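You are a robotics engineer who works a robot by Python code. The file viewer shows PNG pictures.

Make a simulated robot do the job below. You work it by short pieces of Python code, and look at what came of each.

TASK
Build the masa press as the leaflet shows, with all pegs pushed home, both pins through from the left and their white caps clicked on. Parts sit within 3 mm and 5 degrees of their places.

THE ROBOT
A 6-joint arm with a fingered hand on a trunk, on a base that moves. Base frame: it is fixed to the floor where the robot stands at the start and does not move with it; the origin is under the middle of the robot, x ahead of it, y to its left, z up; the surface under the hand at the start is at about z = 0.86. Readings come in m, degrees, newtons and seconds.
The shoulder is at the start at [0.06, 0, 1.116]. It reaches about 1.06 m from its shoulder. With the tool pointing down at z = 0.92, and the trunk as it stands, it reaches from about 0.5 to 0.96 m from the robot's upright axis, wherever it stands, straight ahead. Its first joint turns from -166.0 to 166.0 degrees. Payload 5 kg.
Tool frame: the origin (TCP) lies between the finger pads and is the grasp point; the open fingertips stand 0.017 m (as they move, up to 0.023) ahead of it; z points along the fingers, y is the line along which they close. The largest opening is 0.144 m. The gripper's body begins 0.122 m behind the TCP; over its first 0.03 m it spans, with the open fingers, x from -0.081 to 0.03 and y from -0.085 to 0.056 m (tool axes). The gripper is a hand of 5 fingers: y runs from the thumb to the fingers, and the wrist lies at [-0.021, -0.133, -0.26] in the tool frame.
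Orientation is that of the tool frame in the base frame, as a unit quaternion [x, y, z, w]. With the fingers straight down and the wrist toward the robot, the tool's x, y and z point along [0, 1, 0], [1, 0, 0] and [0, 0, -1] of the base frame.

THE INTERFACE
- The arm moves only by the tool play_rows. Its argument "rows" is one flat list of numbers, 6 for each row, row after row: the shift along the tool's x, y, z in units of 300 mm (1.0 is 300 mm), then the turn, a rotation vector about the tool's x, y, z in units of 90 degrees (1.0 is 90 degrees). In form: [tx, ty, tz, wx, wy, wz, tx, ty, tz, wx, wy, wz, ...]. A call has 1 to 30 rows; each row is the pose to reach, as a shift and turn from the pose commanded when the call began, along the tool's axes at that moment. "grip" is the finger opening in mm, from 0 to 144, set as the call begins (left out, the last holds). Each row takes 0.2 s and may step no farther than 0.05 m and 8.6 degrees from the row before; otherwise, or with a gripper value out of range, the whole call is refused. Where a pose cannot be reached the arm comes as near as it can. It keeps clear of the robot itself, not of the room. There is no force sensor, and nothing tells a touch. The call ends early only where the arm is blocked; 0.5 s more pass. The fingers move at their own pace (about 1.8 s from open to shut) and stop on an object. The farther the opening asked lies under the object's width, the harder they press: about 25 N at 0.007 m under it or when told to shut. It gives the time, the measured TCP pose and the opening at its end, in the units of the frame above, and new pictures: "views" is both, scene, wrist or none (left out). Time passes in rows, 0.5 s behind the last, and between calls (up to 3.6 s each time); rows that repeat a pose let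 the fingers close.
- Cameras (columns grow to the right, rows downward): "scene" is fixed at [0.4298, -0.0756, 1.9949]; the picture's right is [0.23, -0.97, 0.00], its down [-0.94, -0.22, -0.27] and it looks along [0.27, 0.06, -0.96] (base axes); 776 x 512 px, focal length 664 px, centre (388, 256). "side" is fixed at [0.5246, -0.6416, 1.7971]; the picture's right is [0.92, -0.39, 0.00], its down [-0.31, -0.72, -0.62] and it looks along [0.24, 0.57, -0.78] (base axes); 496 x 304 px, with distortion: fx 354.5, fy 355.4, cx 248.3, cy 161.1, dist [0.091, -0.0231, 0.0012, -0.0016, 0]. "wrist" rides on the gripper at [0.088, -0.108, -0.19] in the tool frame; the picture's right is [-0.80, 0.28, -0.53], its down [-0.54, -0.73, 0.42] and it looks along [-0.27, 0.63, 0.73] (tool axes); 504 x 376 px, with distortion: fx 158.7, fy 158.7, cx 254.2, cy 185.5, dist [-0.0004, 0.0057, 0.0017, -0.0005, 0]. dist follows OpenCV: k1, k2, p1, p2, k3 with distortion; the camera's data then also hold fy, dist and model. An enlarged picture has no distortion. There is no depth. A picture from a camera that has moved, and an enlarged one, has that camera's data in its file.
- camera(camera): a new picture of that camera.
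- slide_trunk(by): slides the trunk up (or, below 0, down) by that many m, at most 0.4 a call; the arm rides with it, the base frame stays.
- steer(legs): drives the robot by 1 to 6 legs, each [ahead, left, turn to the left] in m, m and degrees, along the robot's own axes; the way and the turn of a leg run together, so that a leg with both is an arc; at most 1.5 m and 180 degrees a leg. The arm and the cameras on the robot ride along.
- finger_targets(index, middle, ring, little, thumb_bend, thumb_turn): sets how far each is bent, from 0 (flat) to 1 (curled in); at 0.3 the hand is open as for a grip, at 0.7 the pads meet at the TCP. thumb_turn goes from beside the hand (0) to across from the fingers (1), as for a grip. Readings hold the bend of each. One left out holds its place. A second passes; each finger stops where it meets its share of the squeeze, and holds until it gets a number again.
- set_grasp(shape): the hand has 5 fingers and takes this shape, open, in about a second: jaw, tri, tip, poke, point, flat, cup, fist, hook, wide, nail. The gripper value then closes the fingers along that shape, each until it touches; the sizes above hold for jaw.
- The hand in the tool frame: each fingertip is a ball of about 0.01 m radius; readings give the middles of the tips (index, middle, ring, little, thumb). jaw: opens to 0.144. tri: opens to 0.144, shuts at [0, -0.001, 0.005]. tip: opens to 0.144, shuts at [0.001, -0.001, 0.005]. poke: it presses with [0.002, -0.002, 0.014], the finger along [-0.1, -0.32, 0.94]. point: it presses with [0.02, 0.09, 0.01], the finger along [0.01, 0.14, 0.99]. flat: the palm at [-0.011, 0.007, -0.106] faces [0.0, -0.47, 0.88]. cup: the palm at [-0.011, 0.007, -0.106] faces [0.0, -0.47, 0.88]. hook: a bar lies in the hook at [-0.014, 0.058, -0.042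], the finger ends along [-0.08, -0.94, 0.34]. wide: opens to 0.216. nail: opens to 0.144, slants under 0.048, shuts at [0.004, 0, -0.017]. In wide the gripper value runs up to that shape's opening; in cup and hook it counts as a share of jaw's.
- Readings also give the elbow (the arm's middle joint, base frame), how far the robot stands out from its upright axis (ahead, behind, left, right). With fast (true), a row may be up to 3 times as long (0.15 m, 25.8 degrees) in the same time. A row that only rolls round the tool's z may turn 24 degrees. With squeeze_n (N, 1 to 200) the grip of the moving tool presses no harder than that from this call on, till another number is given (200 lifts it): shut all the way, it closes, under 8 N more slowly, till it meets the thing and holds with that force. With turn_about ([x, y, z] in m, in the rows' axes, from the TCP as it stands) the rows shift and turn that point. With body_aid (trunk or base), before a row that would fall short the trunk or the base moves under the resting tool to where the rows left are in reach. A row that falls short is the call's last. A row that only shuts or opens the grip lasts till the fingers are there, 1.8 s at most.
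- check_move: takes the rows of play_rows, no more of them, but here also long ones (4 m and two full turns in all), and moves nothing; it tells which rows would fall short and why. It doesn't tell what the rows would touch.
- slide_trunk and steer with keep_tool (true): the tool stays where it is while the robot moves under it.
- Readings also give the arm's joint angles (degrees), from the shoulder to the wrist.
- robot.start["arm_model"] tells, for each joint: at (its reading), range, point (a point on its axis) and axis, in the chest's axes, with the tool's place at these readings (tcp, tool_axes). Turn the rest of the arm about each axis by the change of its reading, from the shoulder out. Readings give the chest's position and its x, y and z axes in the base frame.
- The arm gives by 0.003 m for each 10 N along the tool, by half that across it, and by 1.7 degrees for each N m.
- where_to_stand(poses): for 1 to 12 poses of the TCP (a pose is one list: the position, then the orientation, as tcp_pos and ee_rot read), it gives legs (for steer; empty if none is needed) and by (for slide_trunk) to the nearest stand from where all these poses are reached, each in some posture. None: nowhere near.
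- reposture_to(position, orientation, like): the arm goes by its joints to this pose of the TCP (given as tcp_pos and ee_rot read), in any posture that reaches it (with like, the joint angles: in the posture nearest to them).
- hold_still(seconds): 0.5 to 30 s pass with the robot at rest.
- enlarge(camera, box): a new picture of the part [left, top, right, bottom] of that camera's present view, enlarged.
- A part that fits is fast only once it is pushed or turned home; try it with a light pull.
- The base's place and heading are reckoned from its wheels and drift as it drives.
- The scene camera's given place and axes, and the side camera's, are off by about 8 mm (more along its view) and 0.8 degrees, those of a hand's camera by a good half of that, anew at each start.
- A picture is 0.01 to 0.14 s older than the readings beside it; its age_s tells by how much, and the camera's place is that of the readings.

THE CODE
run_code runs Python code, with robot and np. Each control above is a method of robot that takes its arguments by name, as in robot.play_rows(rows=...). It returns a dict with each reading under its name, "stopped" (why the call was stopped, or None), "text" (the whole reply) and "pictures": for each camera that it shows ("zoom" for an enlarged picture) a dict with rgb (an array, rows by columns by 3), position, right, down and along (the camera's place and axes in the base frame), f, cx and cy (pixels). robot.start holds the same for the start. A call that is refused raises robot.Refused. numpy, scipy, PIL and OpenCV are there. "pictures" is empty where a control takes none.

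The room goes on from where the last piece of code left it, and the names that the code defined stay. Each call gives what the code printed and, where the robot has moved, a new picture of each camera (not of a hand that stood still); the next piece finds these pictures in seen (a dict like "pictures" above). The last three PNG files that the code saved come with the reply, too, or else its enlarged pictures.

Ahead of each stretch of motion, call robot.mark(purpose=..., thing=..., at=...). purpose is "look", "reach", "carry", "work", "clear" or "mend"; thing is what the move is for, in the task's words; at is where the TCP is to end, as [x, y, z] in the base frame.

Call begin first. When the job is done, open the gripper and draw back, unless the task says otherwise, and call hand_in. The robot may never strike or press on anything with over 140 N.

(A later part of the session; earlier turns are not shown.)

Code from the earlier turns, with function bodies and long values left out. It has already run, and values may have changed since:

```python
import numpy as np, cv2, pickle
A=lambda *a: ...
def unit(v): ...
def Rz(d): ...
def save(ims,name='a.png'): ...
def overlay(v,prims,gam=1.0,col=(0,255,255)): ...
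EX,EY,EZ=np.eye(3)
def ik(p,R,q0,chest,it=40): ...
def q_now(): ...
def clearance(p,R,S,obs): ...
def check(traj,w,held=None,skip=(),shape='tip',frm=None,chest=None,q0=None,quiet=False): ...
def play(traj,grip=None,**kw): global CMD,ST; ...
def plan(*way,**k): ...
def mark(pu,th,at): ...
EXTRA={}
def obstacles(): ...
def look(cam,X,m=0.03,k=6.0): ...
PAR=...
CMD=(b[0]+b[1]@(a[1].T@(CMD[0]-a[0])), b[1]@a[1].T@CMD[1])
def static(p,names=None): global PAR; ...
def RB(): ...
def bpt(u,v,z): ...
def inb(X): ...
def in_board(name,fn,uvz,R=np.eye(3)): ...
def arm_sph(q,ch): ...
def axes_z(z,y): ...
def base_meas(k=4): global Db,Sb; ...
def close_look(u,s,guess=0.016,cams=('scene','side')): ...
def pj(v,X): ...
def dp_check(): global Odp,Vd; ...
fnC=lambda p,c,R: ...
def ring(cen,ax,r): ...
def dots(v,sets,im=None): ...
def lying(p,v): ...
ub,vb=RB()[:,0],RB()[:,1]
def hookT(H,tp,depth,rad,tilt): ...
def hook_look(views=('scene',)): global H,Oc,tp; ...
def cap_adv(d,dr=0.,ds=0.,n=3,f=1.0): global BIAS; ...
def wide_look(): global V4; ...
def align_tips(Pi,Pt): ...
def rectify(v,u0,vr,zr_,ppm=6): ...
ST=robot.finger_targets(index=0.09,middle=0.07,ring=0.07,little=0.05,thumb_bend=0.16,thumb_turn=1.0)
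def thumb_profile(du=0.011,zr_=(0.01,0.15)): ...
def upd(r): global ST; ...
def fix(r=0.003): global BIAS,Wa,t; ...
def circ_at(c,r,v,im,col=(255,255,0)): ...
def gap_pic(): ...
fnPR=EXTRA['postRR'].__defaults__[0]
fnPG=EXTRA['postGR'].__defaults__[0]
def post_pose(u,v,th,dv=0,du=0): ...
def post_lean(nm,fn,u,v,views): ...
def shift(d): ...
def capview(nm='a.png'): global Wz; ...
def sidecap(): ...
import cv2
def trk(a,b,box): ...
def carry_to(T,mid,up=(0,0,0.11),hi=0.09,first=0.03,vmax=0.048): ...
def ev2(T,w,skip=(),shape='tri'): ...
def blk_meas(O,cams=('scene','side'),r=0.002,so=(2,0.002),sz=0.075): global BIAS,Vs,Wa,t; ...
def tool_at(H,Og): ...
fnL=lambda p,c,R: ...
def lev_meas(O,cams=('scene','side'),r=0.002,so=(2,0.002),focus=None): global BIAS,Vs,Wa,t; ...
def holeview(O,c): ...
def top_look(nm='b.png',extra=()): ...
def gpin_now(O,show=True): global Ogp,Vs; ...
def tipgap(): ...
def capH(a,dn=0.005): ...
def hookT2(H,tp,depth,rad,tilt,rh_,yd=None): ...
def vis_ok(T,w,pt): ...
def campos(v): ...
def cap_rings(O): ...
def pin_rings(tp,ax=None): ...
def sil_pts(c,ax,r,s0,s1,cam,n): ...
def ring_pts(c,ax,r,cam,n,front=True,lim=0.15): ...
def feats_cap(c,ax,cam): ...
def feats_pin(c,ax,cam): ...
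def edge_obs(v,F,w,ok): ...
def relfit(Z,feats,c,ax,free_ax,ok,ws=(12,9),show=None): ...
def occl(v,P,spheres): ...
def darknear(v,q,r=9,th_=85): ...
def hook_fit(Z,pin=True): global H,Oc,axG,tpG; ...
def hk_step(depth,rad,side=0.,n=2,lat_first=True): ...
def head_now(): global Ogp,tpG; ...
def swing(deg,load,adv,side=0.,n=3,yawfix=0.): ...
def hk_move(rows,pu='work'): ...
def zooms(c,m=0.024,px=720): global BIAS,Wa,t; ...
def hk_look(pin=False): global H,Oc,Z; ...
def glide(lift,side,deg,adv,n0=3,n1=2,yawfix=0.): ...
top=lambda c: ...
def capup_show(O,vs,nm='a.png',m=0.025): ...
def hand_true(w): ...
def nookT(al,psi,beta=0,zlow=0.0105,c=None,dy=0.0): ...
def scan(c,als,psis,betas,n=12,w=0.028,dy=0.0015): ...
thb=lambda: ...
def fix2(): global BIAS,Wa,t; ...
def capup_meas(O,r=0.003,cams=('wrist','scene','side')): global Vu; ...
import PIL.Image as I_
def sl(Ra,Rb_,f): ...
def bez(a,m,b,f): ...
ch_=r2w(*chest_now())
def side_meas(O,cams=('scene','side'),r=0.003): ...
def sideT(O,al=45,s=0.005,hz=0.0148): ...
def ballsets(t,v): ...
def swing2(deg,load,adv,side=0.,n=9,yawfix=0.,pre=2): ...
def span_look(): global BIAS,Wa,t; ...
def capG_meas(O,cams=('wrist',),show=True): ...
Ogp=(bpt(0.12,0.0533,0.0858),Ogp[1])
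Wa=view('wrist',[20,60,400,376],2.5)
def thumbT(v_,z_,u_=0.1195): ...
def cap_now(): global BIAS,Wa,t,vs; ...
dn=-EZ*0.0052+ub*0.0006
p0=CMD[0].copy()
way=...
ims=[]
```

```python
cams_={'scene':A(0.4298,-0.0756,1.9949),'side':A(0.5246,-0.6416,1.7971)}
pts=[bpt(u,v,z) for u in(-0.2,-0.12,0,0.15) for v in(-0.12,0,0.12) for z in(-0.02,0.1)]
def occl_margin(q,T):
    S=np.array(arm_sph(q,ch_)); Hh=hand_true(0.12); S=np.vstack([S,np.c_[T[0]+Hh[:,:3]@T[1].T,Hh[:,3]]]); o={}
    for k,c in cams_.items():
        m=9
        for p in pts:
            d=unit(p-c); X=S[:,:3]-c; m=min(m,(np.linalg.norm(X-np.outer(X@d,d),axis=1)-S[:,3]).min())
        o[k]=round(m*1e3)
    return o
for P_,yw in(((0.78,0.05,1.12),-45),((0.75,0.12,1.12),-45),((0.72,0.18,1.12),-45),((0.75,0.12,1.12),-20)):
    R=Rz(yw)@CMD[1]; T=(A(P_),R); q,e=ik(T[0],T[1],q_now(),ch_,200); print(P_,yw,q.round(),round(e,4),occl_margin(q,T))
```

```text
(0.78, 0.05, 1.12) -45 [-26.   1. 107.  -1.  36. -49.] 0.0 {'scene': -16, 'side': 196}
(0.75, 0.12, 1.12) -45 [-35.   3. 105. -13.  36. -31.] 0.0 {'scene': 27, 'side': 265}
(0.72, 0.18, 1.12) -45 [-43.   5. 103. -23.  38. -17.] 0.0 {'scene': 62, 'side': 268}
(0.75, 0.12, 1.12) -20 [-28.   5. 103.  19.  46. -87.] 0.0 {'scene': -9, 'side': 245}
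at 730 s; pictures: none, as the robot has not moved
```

```python
Te=(A(0.75,0.13,1.12),Rz(-45)@CMD[1]); p0=CMD[0].copy()
a=p0+EZ*0.06; way=[(p0+EZ*0.025-vb*0.003,CMD[1])]+[(bez(a,(a+Te[0])/2+EZ*0.025,Te[0],f),sl(CMD[1],Te[1],f)) for f in np.linspace(0,1,6)]
tr=plan(*way,vmax=0.045,wmax=7,blend=0.02); r=check(tr,0.124); assert not r[1]
print(min(min(clearance(np.zeros(3),np.eye(3),arm_sph(q,ch_),obstacles()).values()) for q in r[0]))
assert all(d>0.002 or i==0 for d,i in r[2].values())
mark('clear','masa press',tr[-1][0]); r=play(tr,grip=130,squeeze_n=200)
cP=bpt(-0.02,0,0.03)
vs=[look(k,cP,0.21,k=4) for k in('scene','side')]
save([v.around(cP,0.21,950).rgb for v in vs],'a.png')
```

```text
rows 15 | hand [('capG', 4, 0), ('postGR', 6, 0), ('pinG', 9, 0), ('levB', 31, 0)] | held [] | ik bad [] | q end [-36.   4. 104. -14.  36. -30.] max dq [ 6.  7. 10.  8.  8. 16.] min|q5| 36.0
0.21462403298827998
t 734.0 tcp [0.7495 0.1295 1.1212] err mm [-0.5 -0.5  1.2] deg [-0.7   0.23 -0.23] w 0.1298 tips [-0.0001, 0.0748, 0.0064] [0.0001, -0.0761, 0.0041] q [-36.   4. 104. -14.  37. -30.] chest z 1.115
at 734 s; pictures: scene, wrist, side, a.png
```

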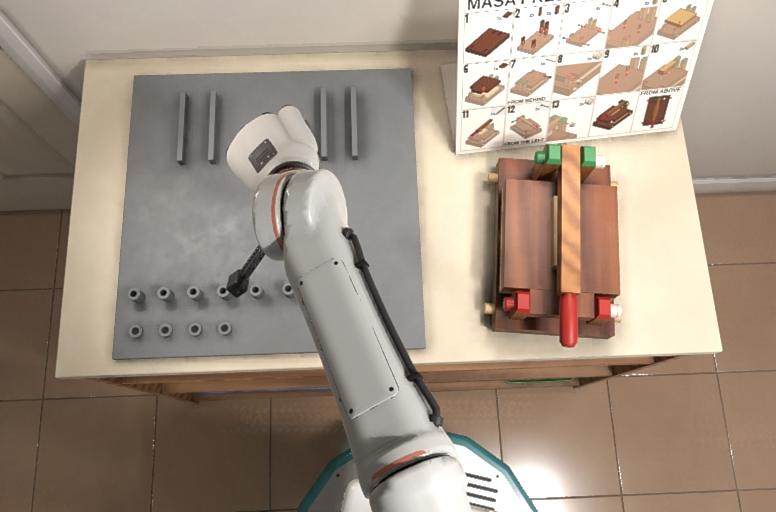

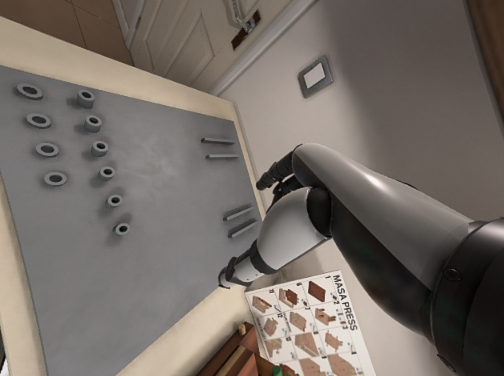

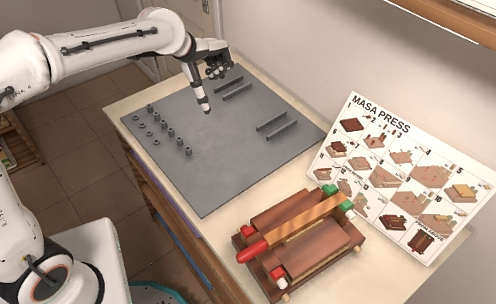

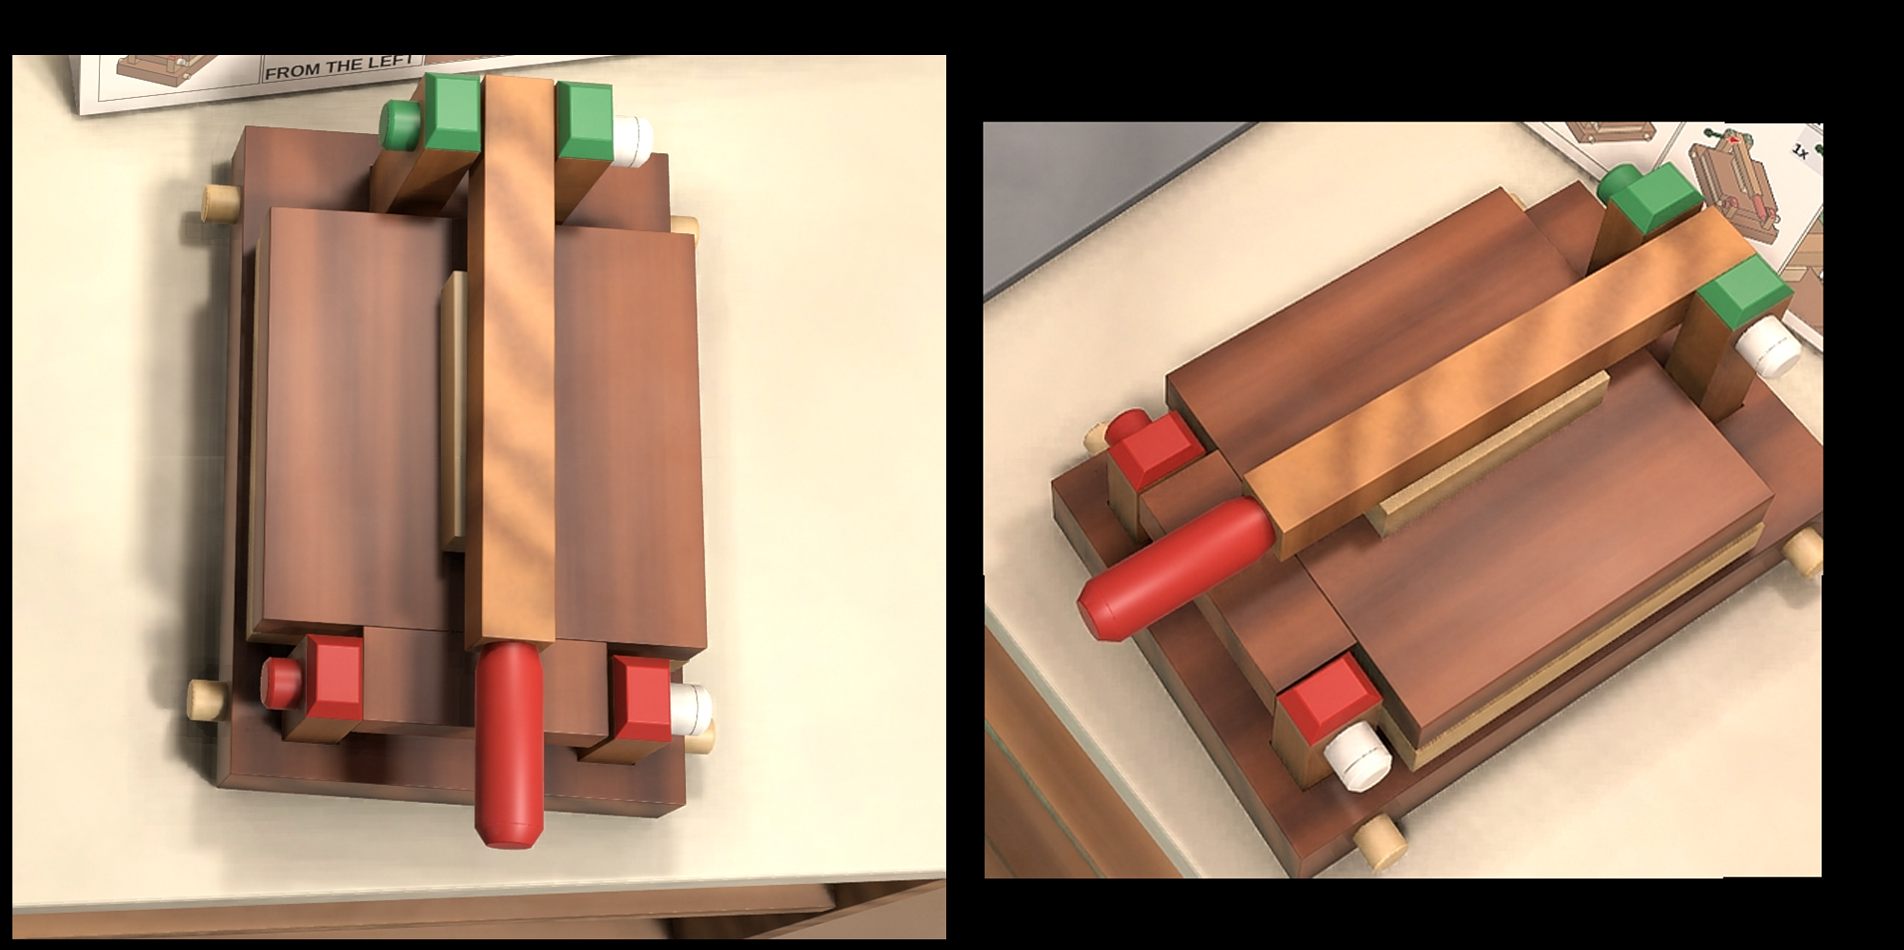

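```python
r=robot.enlarge(camera='scene',box=[556,52,700,140]); z1=r['pictures']['zoom']['rgb']
r=robot.enlarge(camera='side',box=[385,175,475,270]); z2=r['pictures']['zoom']['rgb']
I_.fromarray(z1).resize((z1.shape[1]*3//2,z1.shape[0]*3//2),I_.LANCZOS).save('c.png'); I_.fromarray(z2).resize((z2.shape[1]*2,z2.shape[0]*2),I_.LANCZOS).save('d.png')
rows=[]
ims=[]
for u,s,k in((-0.12,1,'scene'),(0.12,1,'scene'),(-0.12,-1,'side'),(0.12,-1,'side')):
    c=bpt(u,s*0.107,-PAR['sh_d']); v=look(k,c,0.025,k=6); ims.append(overlay(v.around(c,0.018,480),static(PAR),0.7))
save(ims,'a.png')
```

```text
at 734 s; pictures: c.png, d.png, a.png
```

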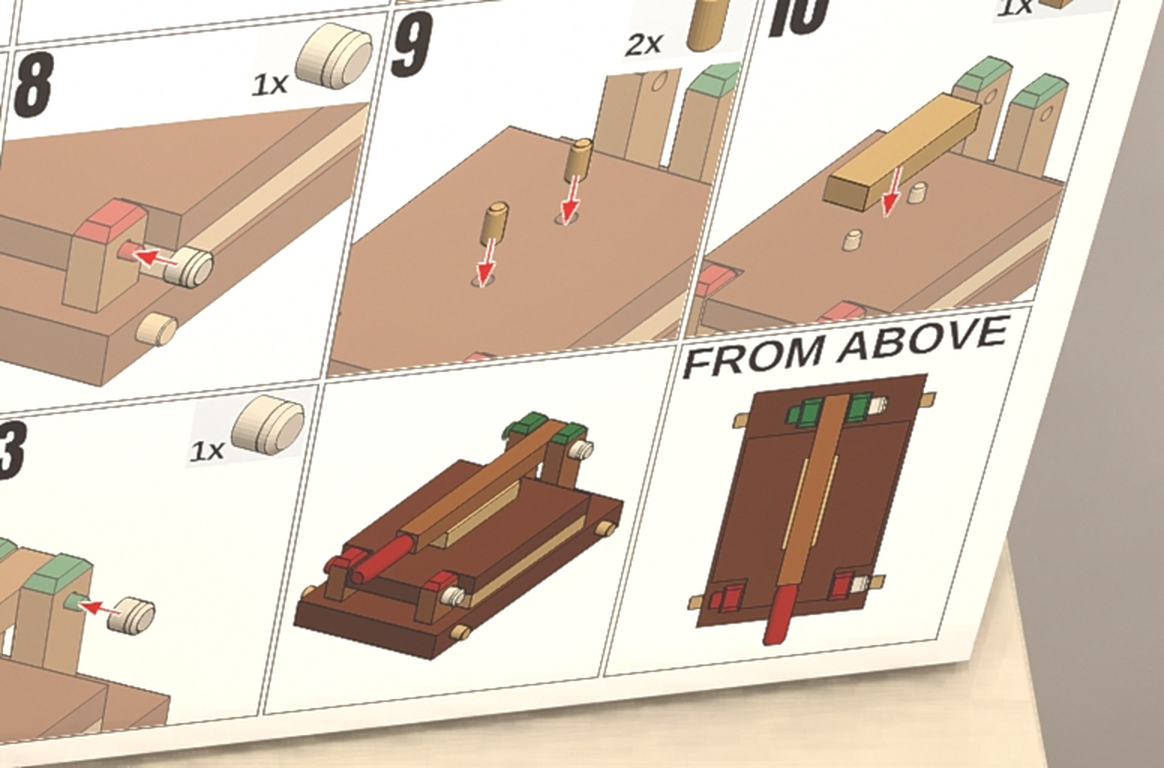

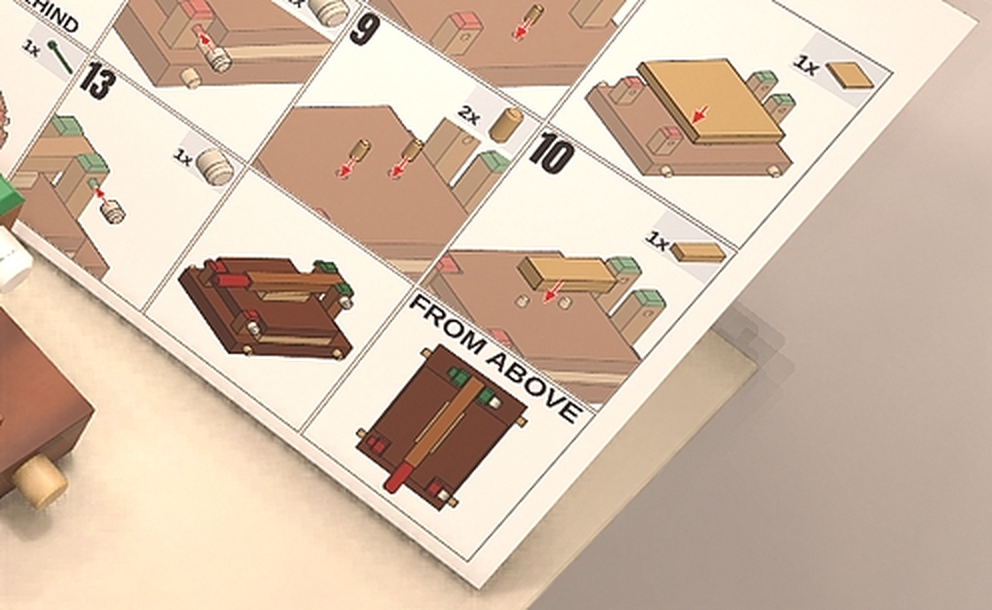

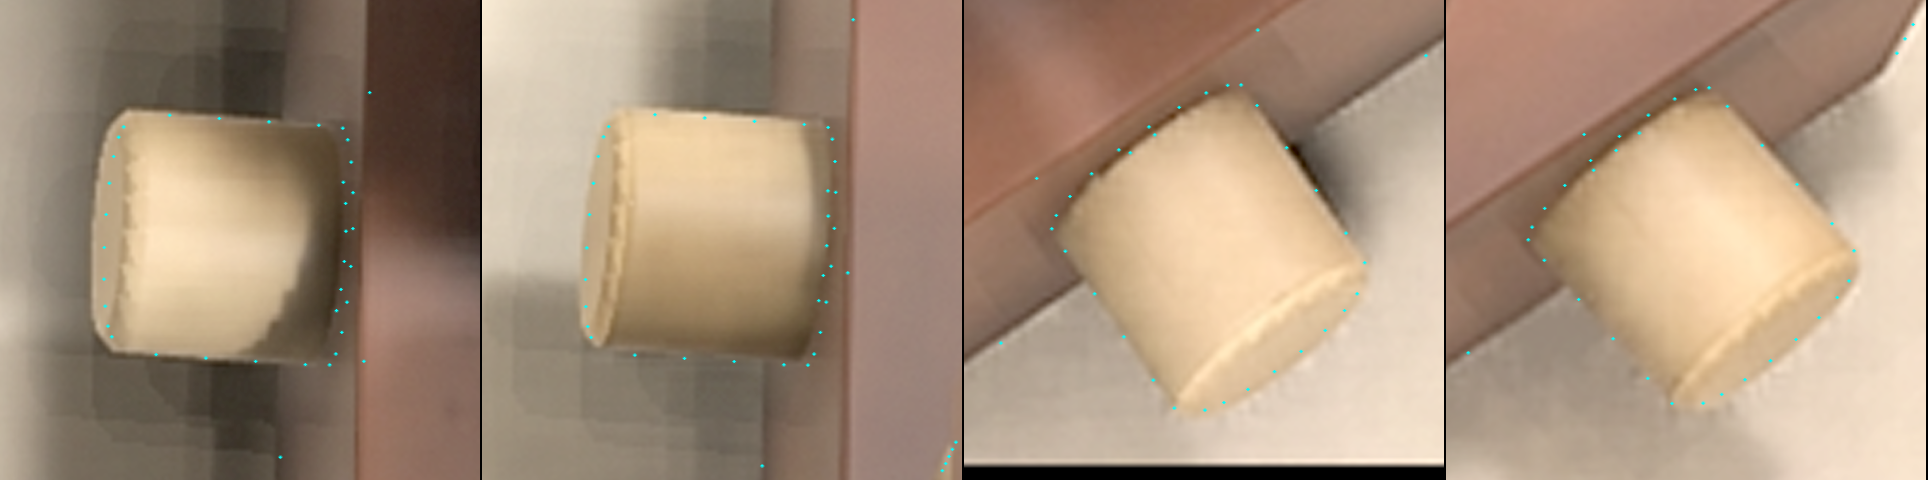

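```python
base_meas()
def edge_v(v,c,rng,du=0.003):
    # brightness profile along v through board point c; returns v of the strongest edge in rng
    xs=np.arange(rng[0],rng[1],0.00005); im=v.rgb.astype(float); prof=0
    import scipy.ndimage as nd
    for d in np.linspace(-du,du,9):
        P=np.array([bpt(c[0]+d,x,c[2]) for x in xs]); q=v.proj(P); q=q[0] if isinstance(q,tuple) else q
        prof=prof+np.stack([nd.map_coordinates(im[:,:,k],[q[:,1],q[:,0]],order=1) for k in range(3)],1)
    g=np.linalg.norm(nd.gaussian_filter1d(prof/9,3,axis=0,order=1),axis=1)
    from scipy.signal import find_peaks
    pk,_=find_peaks(g,height=g.max()*0.3); return [(round(xs[i]*1e3,2),round(g[i],1)) for i in pk]
zc=-PAR['sh_d']
for u in(-0.12,0.12):
    v=look('scene',bpt(u,0.108,zc),0.025,k=6)
    print('L',u,'outer lower rim',edge_v(v,(u,0,zc-0.008),(0.1135,0.120),0.0015),'| base top edge',edge_v(v,(u,0,0),(0.098,0.102),0.015),'| inner top rim',edge_v(v,(u,0,zc+0.009),(0.0985,0.103),0.0015))
for u in(-0.12,0.12):
    print('R',u,end=' '); close_look(u,-1)
for nm,fn,u,v_ in(('postGL',fnPG,0.12,0.028),('postGR',fnPG,0.12,-0.028),('postRL',fnPR,-0.12,0.065),('postRR',fnPR,-0.12,-0.065)):
    c=bpt(u,v_,0.05); post_lean(nm,fn,u,v_,[look(k,c,0.075,k=6) for k in('scene','side')])
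dp_check()
O_=(bpt(0.12,-0.0607,0.0853),axes_z(vb,EZ)); O_,_=capG_meas(O_,('scene','side')); in_board('capG',fnC,inb(O_[0]),RB().T@O_[1])
Ogp=(bpt(0.12,0.053,0.0858),Ogp[1]); head_now()
cR=bpt(-0.12,0,0.03); vs=[look(k,cR,0.12,k=5) for k in('scene','side')]
save([overlay(vs[0].around(cR,0.125,950),static(PAR),0.8)[280:680],overlay(vs[1].around(cR,0.125,950),static(PAR),0.8)[200:800]][:1],'c.png'); top_look('a.png')
```

```text
base moved mm,mm,deg [-0.01  0.   -0.03]
L -0.12 outer lower rim [(np.float64(114.35), np.float64(6.4)), (np.float64(117.0), np.float64(9.0))] | base top edge [(np.float64(99.95), np.float64(1.3)), (np.float64(100.65), np.float64(1.9)), (np.float64(101.35), np.float64(0.8))] | inner top rim [(np.float64(99.3), np.float64(3.0)), (np.float64(100.3), np.float64(1.1)), (np.float64(100.95), np.float64(1.1)), (np.float64(101.6), np.float64(1.4)), (np.float64(102.65), np.float64(1.9))]
L 0.12 outer lower rim [(np.float64(113.65), np.float64(2.8)), (np.float64(114.25), np.float64(4.2)), (np.float64(114.9), np.float64(5.4))] | base top edge [(np.float64(99.85), np.float64(5.5)), (np.float64(100.5), np.float64(2.0))] | inner top rim [(np.float64(98.85), np.float64(5.7)), (np.float64(100.6), np.float64(3.9)), (np.float64(101.75), np.float64(5.5))]
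R -0.12 fit [('scene', 248, 0.65), ('side', 306, 0.55)]
part d: deg [0.05 0.01 0.04] mm [ 0.1 -0.1 -0.5] sd [0.45 0.5  0.46] [0.13 0.08 0.26]
OUT 16.5 du 0.1 dz -0.5
R 0.12 fit [('scene', 147, 0.6), ('side', 156, 0.44)]
part d: deg [0.04 0.01 0.05] mm [ 0.2  0.1 -0.3] sd [0.46 0.5  0.46] [0.18 0.09 0.27]
OUT 16.3 du 0.2 dz -0.3
postGL [[63.2314, 0.0, -0.0], [62.2575, 0.25, -0.0], [62.0219, -0.25, -0.0]]
postGR [[64.4793, -0.25, -0.0012], [64.0586, 0.0, -0.0012], [60.4734, 0.25, -0.0012]]
postRL [[74.9283, -0.25, -0.0], [74.7288, 0.0, -0.0], [74.2089, -0.5, -0.0]]
postRR [[76.9248, -0.5, -0.0], [76.2969, -0.75, -0.0], [71.9188, -0.25, -0.0003]]
fit [('scene', 754, 0.6), ('side', 868, 0.53)]
base moved mm/deg [ 0.04  0.11 -0.02]
part d: deg [ 0.07 -0.    0.02] mm [-0.  -0.  -0.2] sd [0.1  0.08 0.02] [0.05 0.04 0.13]
DP [-1.   0.7 47.7] [ 0.06  0.1  -0.08]
fit [('scene', 82, 0.76), ('side', 112, 0.52)]
part d: deg [ 0.24  0.04 -0.09] mm [-0.1 -0.3  0.1] sd [0.43 0.5  0.39] [0.11 0.07 0.19]
cap end [119.3  -61.48  85.19] mouth [119.31 -41.48  85.28]
fit [('scene', 86, 0.63)]
part d: deg [ 0.    0.   -0.01] mm [-0.4  0.4 -0.2] sd [0.1 0.1 0.1] [0.17 0.1  0.27]
HEAD v 53.46 tip v -53.06
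at 734 s; pictures: b.png, c.png, a.png
```

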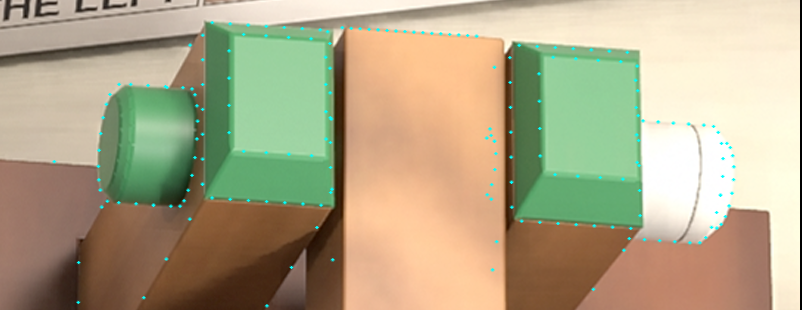

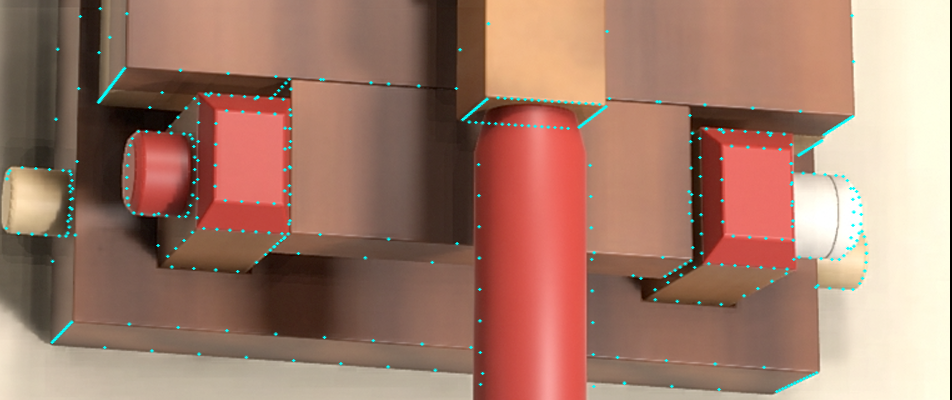

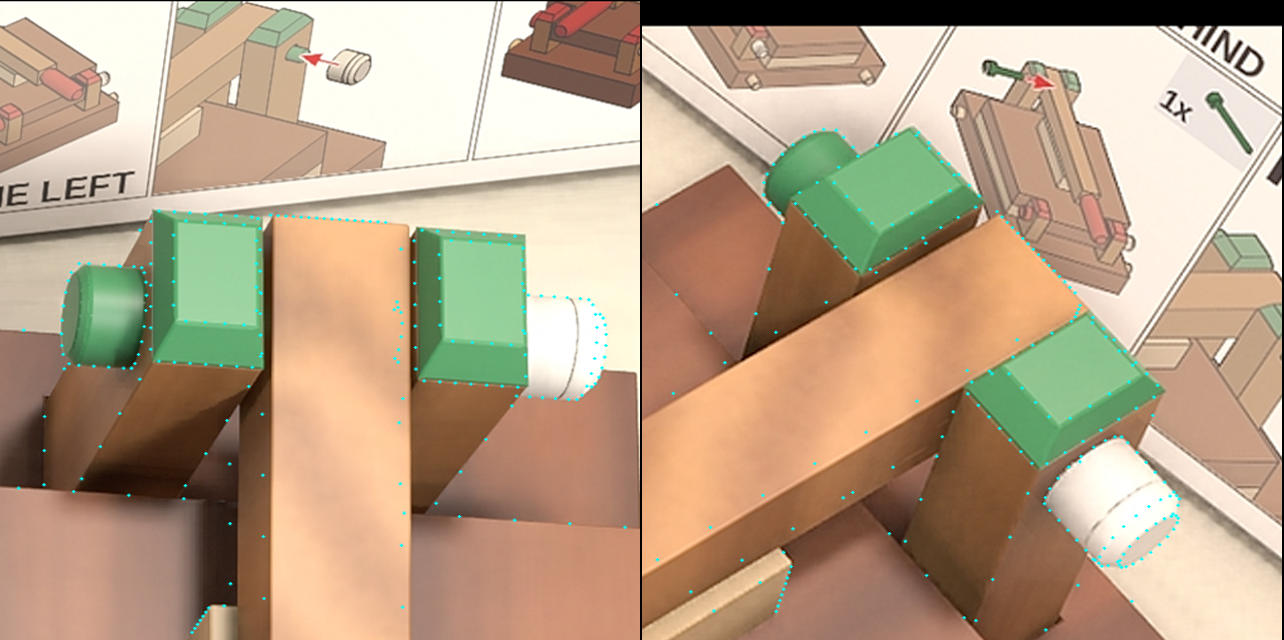

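```python
print({k:(np.round(np.array(v[1])*1e3,1) if False else type(v)) for k,v in EXTRA.items()} if isinstance(EXTRA,dict) else EXTRA)
zr=PAR['R_h1']-(PAR['G_h1']-0.0863); print(zr)
ims=[]
for u,z,vh,vc in((-0.12,zr-0.0005,0.090,-0.098),(0.12,0.0855,0.053,-0.061)):
    ch1=bpt(u,vh-0.006,z); cc1=bpt(u,vc+0.009,z)
    ims.append(np.hstack([(255*(look(k,c,0.025,k=6).around(c,0.018,480).rgb/255.)**0.85).astype(np.uint8) for k,c in(('scene',ch1),('side',ch1),('scene',cc1),('side',cc1))]))
I_.fromarray(np.vstack(ims)).save('a.png')
```

```text
{'postRR': <class 'function'>, 'postRL': <class 'function'>, 'postGL': <class 'function'>, 'postGR': <class 'function'>, 'pegRn': <class 'function'>, 'pegRf': <class 'function'>, 'pegLf': <class 'function'>, 'pegLn': <class 'function'>, 'railR': <class 'function'>, 'railL': <class 'function'>, 'lpB': <class 'function'>, 'dpB': <class 'function'>, 'pinR': <class 'function'>, 'capR': <class 'function'>, 'blkB': <class 'function'>, 'levB': <class 'function'>, 'pinG': <class 'function'>, 'capG': <class 'function'>}
0.03534107709950894
at 734 s; pictures: a.png
```

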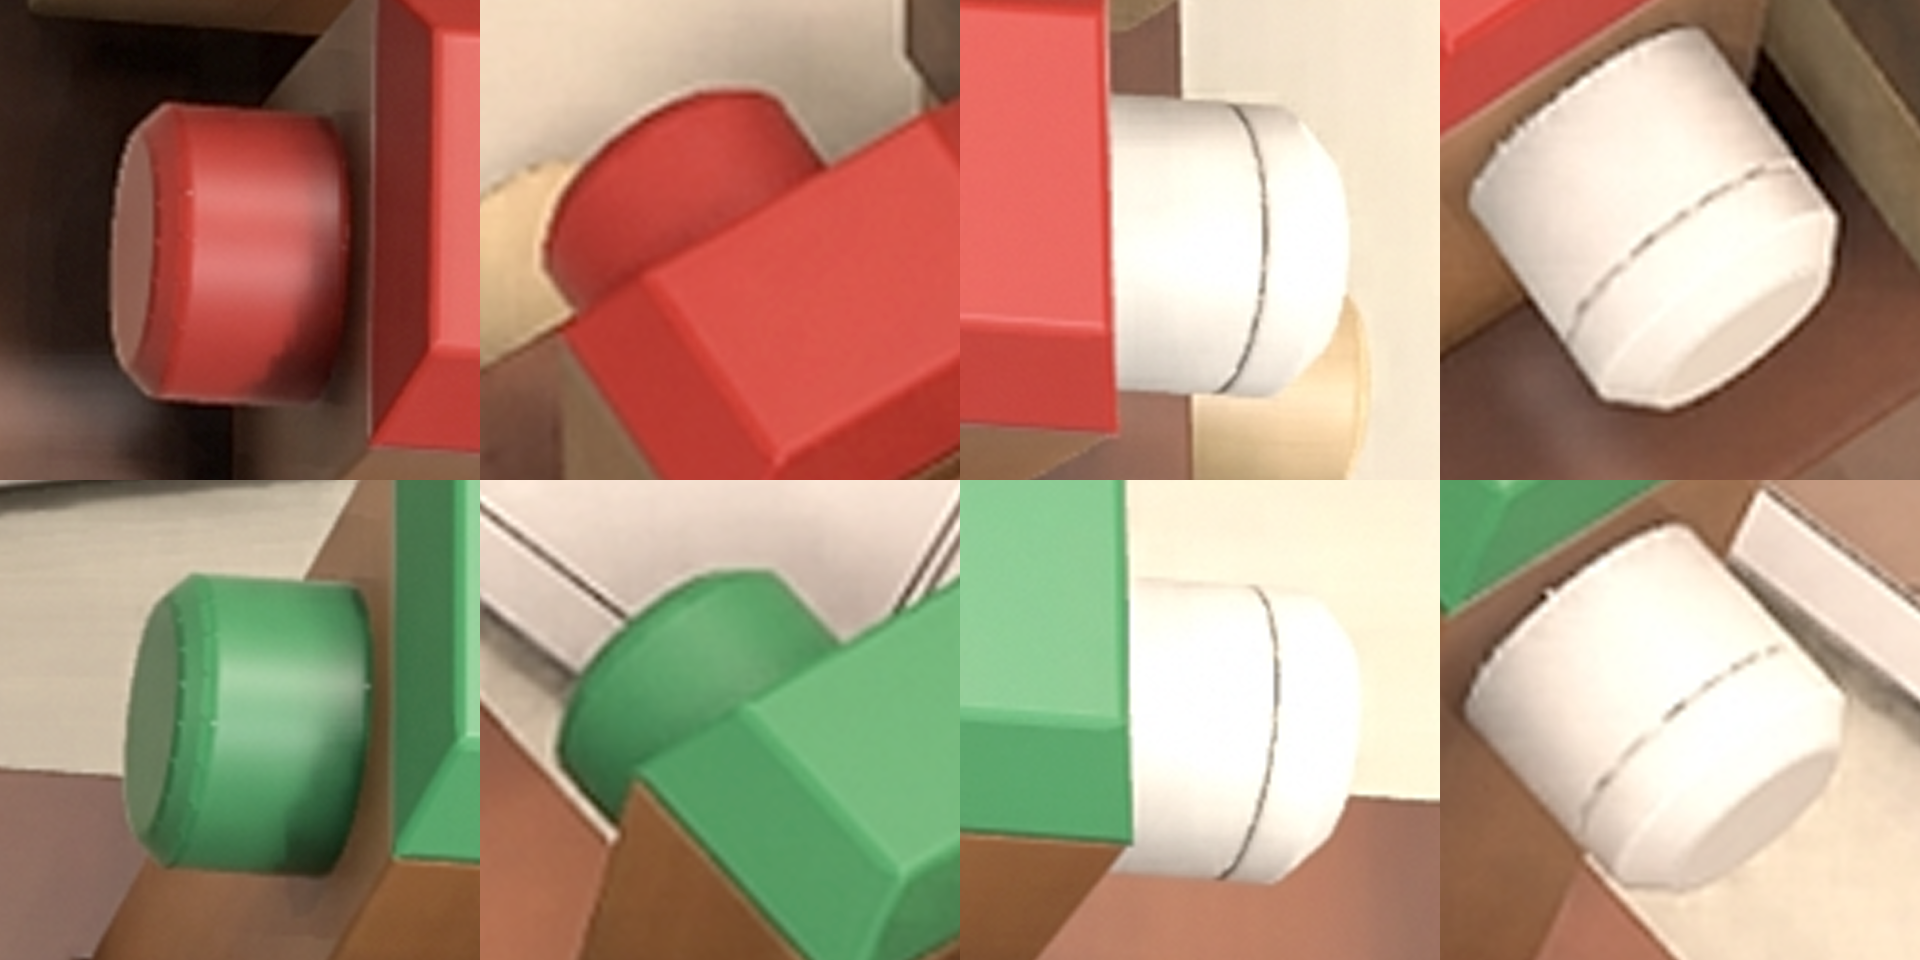

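```python
def feats_head(c,ax,cam):
    # c: centre of the outer face, ax: along the pin (to the right)
    F=[(p,t_,'e') for p,t_ in sil_pts(c,ax,0.011,0.003,0.008,cam,8)]
    if -ax@unit(cam-c)>0:
        F+=[(p,t_,'e') for p,t_ in ring_pts(c,ax,0.009,cam,40,front=False)]
    else:
        F+=[(p,t_,'e') for p,t_ in ring_pts(c+ax*0.002,ax,0.011,cam,60,lim=0.05)]
    return F
ims=[];res={}
for nm,u,z,vh,vc,zt in(('red',-0.12,zr-0.0005,0.0915,-0.098,0.05),('green',0.12,0.0855,0.0535,-0.0615,0.108)):
    row=[]
    c=bpt(u,vh,z); Zh=[look(k,c-vb*0.006,0.03,k=6).around(c-vb*0.006,0.02,480) for k in('scene','side')]; im=[v.rgb.copy() for v in Zh]; ax=-vb
    for it in range(3): c,ax=relfit(Zh,feats_head,c,ax,0.3,lambda v,P,q:True,ws=(9,6),show=im if it==2 else None)
    row+=[dots(v,[(ring(c+ax*s,ax,r),(255,255,0)) for s,r in((0,0.009),(0.002,0.011),(0.014,0.011))],i_) for v,i_ in zip(Zh,im)]; hd=inb(c)
    c=bpt(u,vc,z); Zc=[look(k,c+vb*0.01,0.03,k=6).around(c+vb*0.01,0.02,480) for k in('scene','side')]; im=[v.rgb.copy() for v in Zc]; ax=vb
    okc=lambda v,P,q: not(v is Zc[0] and inb(P)[1]>vc+0.014)
    for it in range(3): c,ax=relfit(Zc,feats_cap,c,ax,1,okc,ws=(9,6),show=im if it==2 else None)
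    row+=[dots(v,cap_rings((c,axes_z(ax,EZ))),i_) for v,i_ in zip(Zc,im)]; cp=inb(c)
    print(nm,'head',(hd*1e3).round(2),'cap end',(cp*1e3).round(2),'span %.2f'%((hd[1]-cp[1])*1e3)); ims.append(np.hstack([np.array(x) for x in row]))
I_.fromarray(np.vstack(ims)).save('a.png')
```

```text
n [39, 17] move [-0.93  0.44 -0.46 -0.06  0.  ] sd [0.05 0.03 0.16 0.21 0.18] mad 0.4
  n [55, 31] move [-0.21 -0.04 -0.19 -0.06 -0.07] sd [0.05 0.03 0.16 0.19 0.18] mad 0.35
  n [55, 31] move [ 0.01 -0.   -0.03 -0.03 -0.01] sd [0.05 0.03 0.15 0.18 0.17] mad 0.34
  n [34, 97] move [-0.31  0.33 -0.67 -0.38 -1.1 ] sd [0.05 0.03 0.08 0.18 0.2 ] mad 0.38
  n [34, 97] move [ 0.05  0.05 -0.19 -0.04 -0.07] sd [0.05 0.03 0.08 0.18 0.19] mad 0.32
  n [34, 98] move [ 0.    0.01 -0.04 -0.   -0.09] sd [0.04 0.03 0.08 0.17 0.19] mad 0.33
red head [-121.05   92.07   34.16] cap end [-120.19  -97.57   33.94] span 189.65
  n [53, 37] move [-0.19  0.15 -0.31  0.87  0.18] sd [0.06 0.03 0.12 0.23 0.27] mad 0.34
  n [54, 37] move [-0.01 -0.    0.04  0.03  0.09] sd [0.06 0.03 0.11 0.18 0.24] mad 0.34
  n [54, 37] move [-0.01  0.    0.02  0.01  0.06] sd [0.06 0.02 0.11 0.18 0.23] mad 0.33
  n [36, 99] move [-0.57 -0.01 -0.45 -0.47 -1.24] sd [0.05 0.04 0.08 0.19 0.23] mad 0.47
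  n [34, 99] move [-0.03 -0.03  0.07 -0.1  -0.03] sd [0.05 0.04 0.07 0.19 0.23] mad 0.39
  n [34, 98] move [-0.02 -0.01  0.03  0.04  0.02] sd [0.05 0.04 0.07 0.19 0.23] mad 0.44
green head [119.82  53.68  85.25] cap end [119.38 -61.45  85.15] span 115.12
at 734 s; pictures: a.png
```

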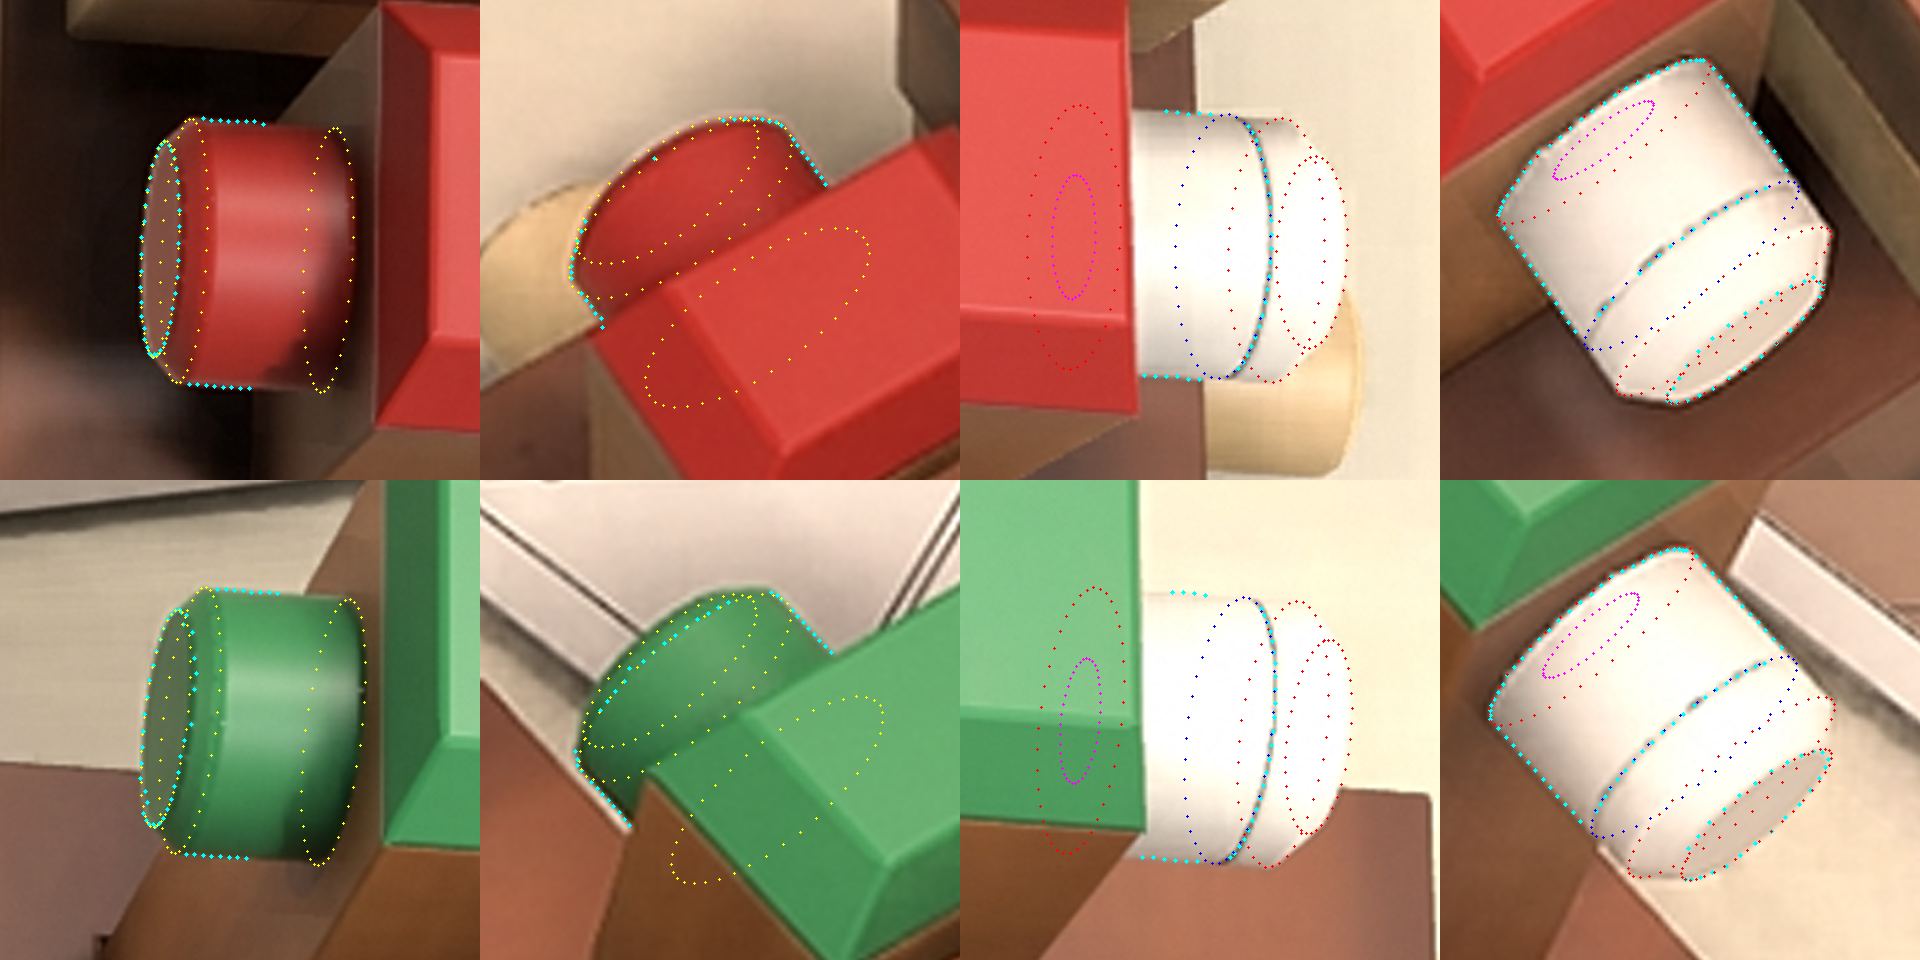

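```python
VT=type(Wa); found={}
def walk(o,nm,d=0):
    if isinstance(o,VT): found.setdefault(id(o),(nm,o))
    elif d<2 and isinstance(o,(list,tuple)):
        for i,x in enumerate(o[:2000]): walk(x,'%s[%d]'%(nm,i),d+1)
    elif d<2 and isinstance(o,dict):
        for k,x in list(o.items())[:3000]: walk(x,'%s[%r]'%(nm,k),d+1)
for k,o in list(globals().items()):
    if k not in('found',): walk(o,k)
L=sorted([(int(''.join(ch for ch in v.name if ch.isdigit()) or 0),nm,v.cam,v.rgb.shape[:2]) for nm,v in found.values()])
print(len(L)); print([x for x in L if x[0]>500][:120])
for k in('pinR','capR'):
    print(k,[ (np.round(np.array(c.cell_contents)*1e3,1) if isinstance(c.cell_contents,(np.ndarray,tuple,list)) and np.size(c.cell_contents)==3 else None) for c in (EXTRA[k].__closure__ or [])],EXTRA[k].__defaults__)
```

```text
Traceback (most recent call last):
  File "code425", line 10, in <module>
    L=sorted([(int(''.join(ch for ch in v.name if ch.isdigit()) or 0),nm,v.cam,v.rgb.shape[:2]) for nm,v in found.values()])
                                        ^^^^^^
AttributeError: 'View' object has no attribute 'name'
at 734 s; pictures: none, as the robot has not moved
```

```python
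L=sorted([(int(''.join(ch for ch in str(getattr(v,'name','') or '') if ch.isdigit()) or 0),nm,getattr(v,'cam',None),v.rgb.shape[:2]) for nm,v in found.values() if nm not in('o','v')],key=lambda x:x[0])
print(len(L)); print([(a,b,c) for a,b,c,d in L][:200])
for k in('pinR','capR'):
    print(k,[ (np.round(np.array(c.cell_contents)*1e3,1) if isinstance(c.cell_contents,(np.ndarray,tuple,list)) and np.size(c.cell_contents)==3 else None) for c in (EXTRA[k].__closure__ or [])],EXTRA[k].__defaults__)
import os,glob,time
print(sorted([(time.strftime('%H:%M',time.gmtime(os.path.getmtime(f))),f) for f in glob.glob('*.png')]))
```

```text
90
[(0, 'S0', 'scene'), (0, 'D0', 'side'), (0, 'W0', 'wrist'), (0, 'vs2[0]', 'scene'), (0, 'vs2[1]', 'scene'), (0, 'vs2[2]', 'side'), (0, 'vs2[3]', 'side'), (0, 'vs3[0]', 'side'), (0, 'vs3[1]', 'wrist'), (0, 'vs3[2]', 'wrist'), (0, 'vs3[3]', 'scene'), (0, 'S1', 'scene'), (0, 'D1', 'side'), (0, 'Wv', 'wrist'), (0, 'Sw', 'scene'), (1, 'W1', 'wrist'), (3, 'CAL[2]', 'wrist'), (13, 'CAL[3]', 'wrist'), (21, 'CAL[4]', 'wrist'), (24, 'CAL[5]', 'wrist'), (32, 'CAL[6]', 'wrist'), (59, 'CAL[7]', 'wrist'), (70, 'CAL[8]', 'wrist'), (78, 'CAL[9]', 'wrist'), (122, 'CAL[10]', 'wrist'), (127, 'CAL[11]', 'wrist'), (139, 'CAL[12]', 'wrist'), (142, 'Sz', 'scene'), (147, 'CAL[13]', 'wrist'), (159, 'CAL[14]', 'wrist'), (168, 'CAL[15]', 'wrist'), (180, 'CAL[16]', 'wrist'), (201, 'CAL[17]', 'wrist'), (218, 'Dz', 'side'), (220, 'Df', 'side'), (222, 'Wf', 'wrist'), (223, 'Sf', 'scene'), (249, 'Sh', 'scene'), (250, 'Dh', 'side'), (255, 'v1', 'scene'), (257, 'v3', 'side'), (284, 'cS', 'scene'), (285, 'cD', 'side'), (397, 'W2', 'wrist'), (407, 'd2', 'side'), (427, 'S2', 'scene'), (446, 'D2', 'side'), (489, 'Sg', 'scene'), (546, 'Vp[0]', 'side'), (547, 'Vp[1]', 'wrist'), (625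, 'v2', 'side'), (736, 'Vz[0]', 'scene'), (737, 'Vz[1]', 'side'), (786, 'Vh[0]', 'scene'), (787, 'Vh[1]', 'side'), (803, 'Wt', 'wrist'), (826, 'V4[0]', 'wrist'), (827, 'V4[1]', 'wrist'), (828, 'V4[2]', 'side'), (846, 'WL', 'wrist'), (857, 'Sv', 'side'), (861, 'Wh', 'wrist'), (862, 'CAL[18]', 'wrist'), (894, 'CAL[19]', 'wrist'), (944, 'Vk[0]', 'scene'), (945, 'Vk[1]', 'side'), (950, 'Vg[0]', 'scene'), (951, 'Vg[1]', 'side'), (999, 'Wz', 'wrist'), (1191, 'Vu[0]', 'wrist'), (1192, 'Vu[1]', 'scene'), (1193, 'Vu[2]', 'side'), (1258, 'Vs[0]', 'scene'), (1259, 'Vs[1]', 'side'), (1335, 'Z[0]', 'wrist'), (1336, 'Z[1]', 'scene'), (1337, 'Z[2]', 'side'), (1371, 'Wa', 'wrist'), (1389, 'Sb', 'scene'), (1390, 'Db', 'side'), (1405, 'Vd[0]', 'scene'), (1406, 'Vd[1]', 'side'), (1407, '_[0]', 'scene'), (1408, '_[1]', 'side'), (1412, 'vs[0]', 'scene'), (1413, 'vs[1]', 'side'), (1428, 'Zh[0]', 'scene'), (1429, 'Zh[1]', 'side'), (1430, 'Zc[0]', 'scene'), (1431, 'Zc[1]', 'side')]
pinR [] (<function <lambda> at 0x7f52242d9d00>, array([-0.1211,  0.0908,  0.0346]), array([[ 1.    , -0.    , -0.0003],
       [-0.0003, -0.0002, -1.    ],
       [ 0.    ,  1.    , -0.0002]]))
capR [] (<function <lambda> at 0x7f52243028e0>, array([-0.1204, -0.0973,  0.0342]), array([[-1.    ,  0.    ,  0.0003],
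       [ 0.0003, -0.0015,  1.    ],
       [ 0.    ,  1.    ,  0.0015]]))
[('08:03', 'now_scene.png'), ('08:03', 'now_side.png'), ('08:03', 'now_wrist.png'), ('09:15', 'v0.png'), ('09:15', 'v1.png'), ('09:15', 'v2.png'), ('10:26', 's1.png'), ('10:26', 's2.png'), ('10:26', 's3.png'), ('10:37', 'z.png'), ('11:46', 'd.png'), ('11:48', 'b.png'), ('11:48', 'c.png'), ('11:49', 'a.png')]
at 734 s; pictures: none, as the robot has not moved
```

```python
ph=bpt(-0.121,0.086,0.034); pc=bpt(-0.12,-0.088,0.034); ims=[]
for nm,v in sorted([(nm,v) for nm,v in found.values() if nm not in('o','v') and getattr(v,'name',None)],key=lambda x:int(x[1].name[1:]) if x[1].name[1:].isdigit() else 0):
    n=int(v.name[1:]) if v.name[1:].isdigit() else 0
    if n<600 or n>1300: continue
    q=pj(v,np.array([ph,pc])); h,w_=v.rgb.shape[:2]; ins=[(0<x<w_ and 0<y<h) for x,y in q]
    if any(ins):
        print(n,nm,v.cam,ins,round(v.f))
        for c,ok_ in zip((ph,pc),ins):
            if ok_:
                a_=v.around(c,0.02,320); im=np.array(dots(a_,[(ring(bpt(-0.12105,0.09207,0.03416)-vb*s,vb,r),(255,255,0)) for s,r in((0,0.009),(0.014,0.011))]+cap_rings((bpt(-0.12019,-0.09757,0.03394),axes_z(vb,EZ)))[2:4],a_.rgb.copy())); cv2.putText(im,'%d %s'%(n,v.cam),(5,20),0,0.6,(0,255,255),2); ims.append(im)
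ims=ims[:18]+[np.zeros_like(ims[0])]*((-len(ims[:18]))%6)
I_.fromarray(np.vstack([np.hstack(ims[i:i+6]) for i in range(0,len(ims),6)])).save('a.png')
```

```text
736 Vz[0] scene [np.False_, np.True_] 3982
737 Vz[1] side [np.False_, np.True_] 2148
786 Vh[0] scene [np.True_, np.False_] 3982
787 Vh[1] side [np.True_, np.False_] 2133
803 Wt wrist [np.True_, np.False_] 952
826 V4[0] wrist [np.True_, np.False_] 952
827 V4[1] wrist [np.False_, np.True_] 950
828 V4[2] side [np.False_, np.True_] 2148
846 WL wrist [np.True_, np.False_] 954
857 Sv side [np.False_, np.True_] 9817
861 Wh wrist [np.True_, np.False_] 954
at 734 s; pictures: a.png
```

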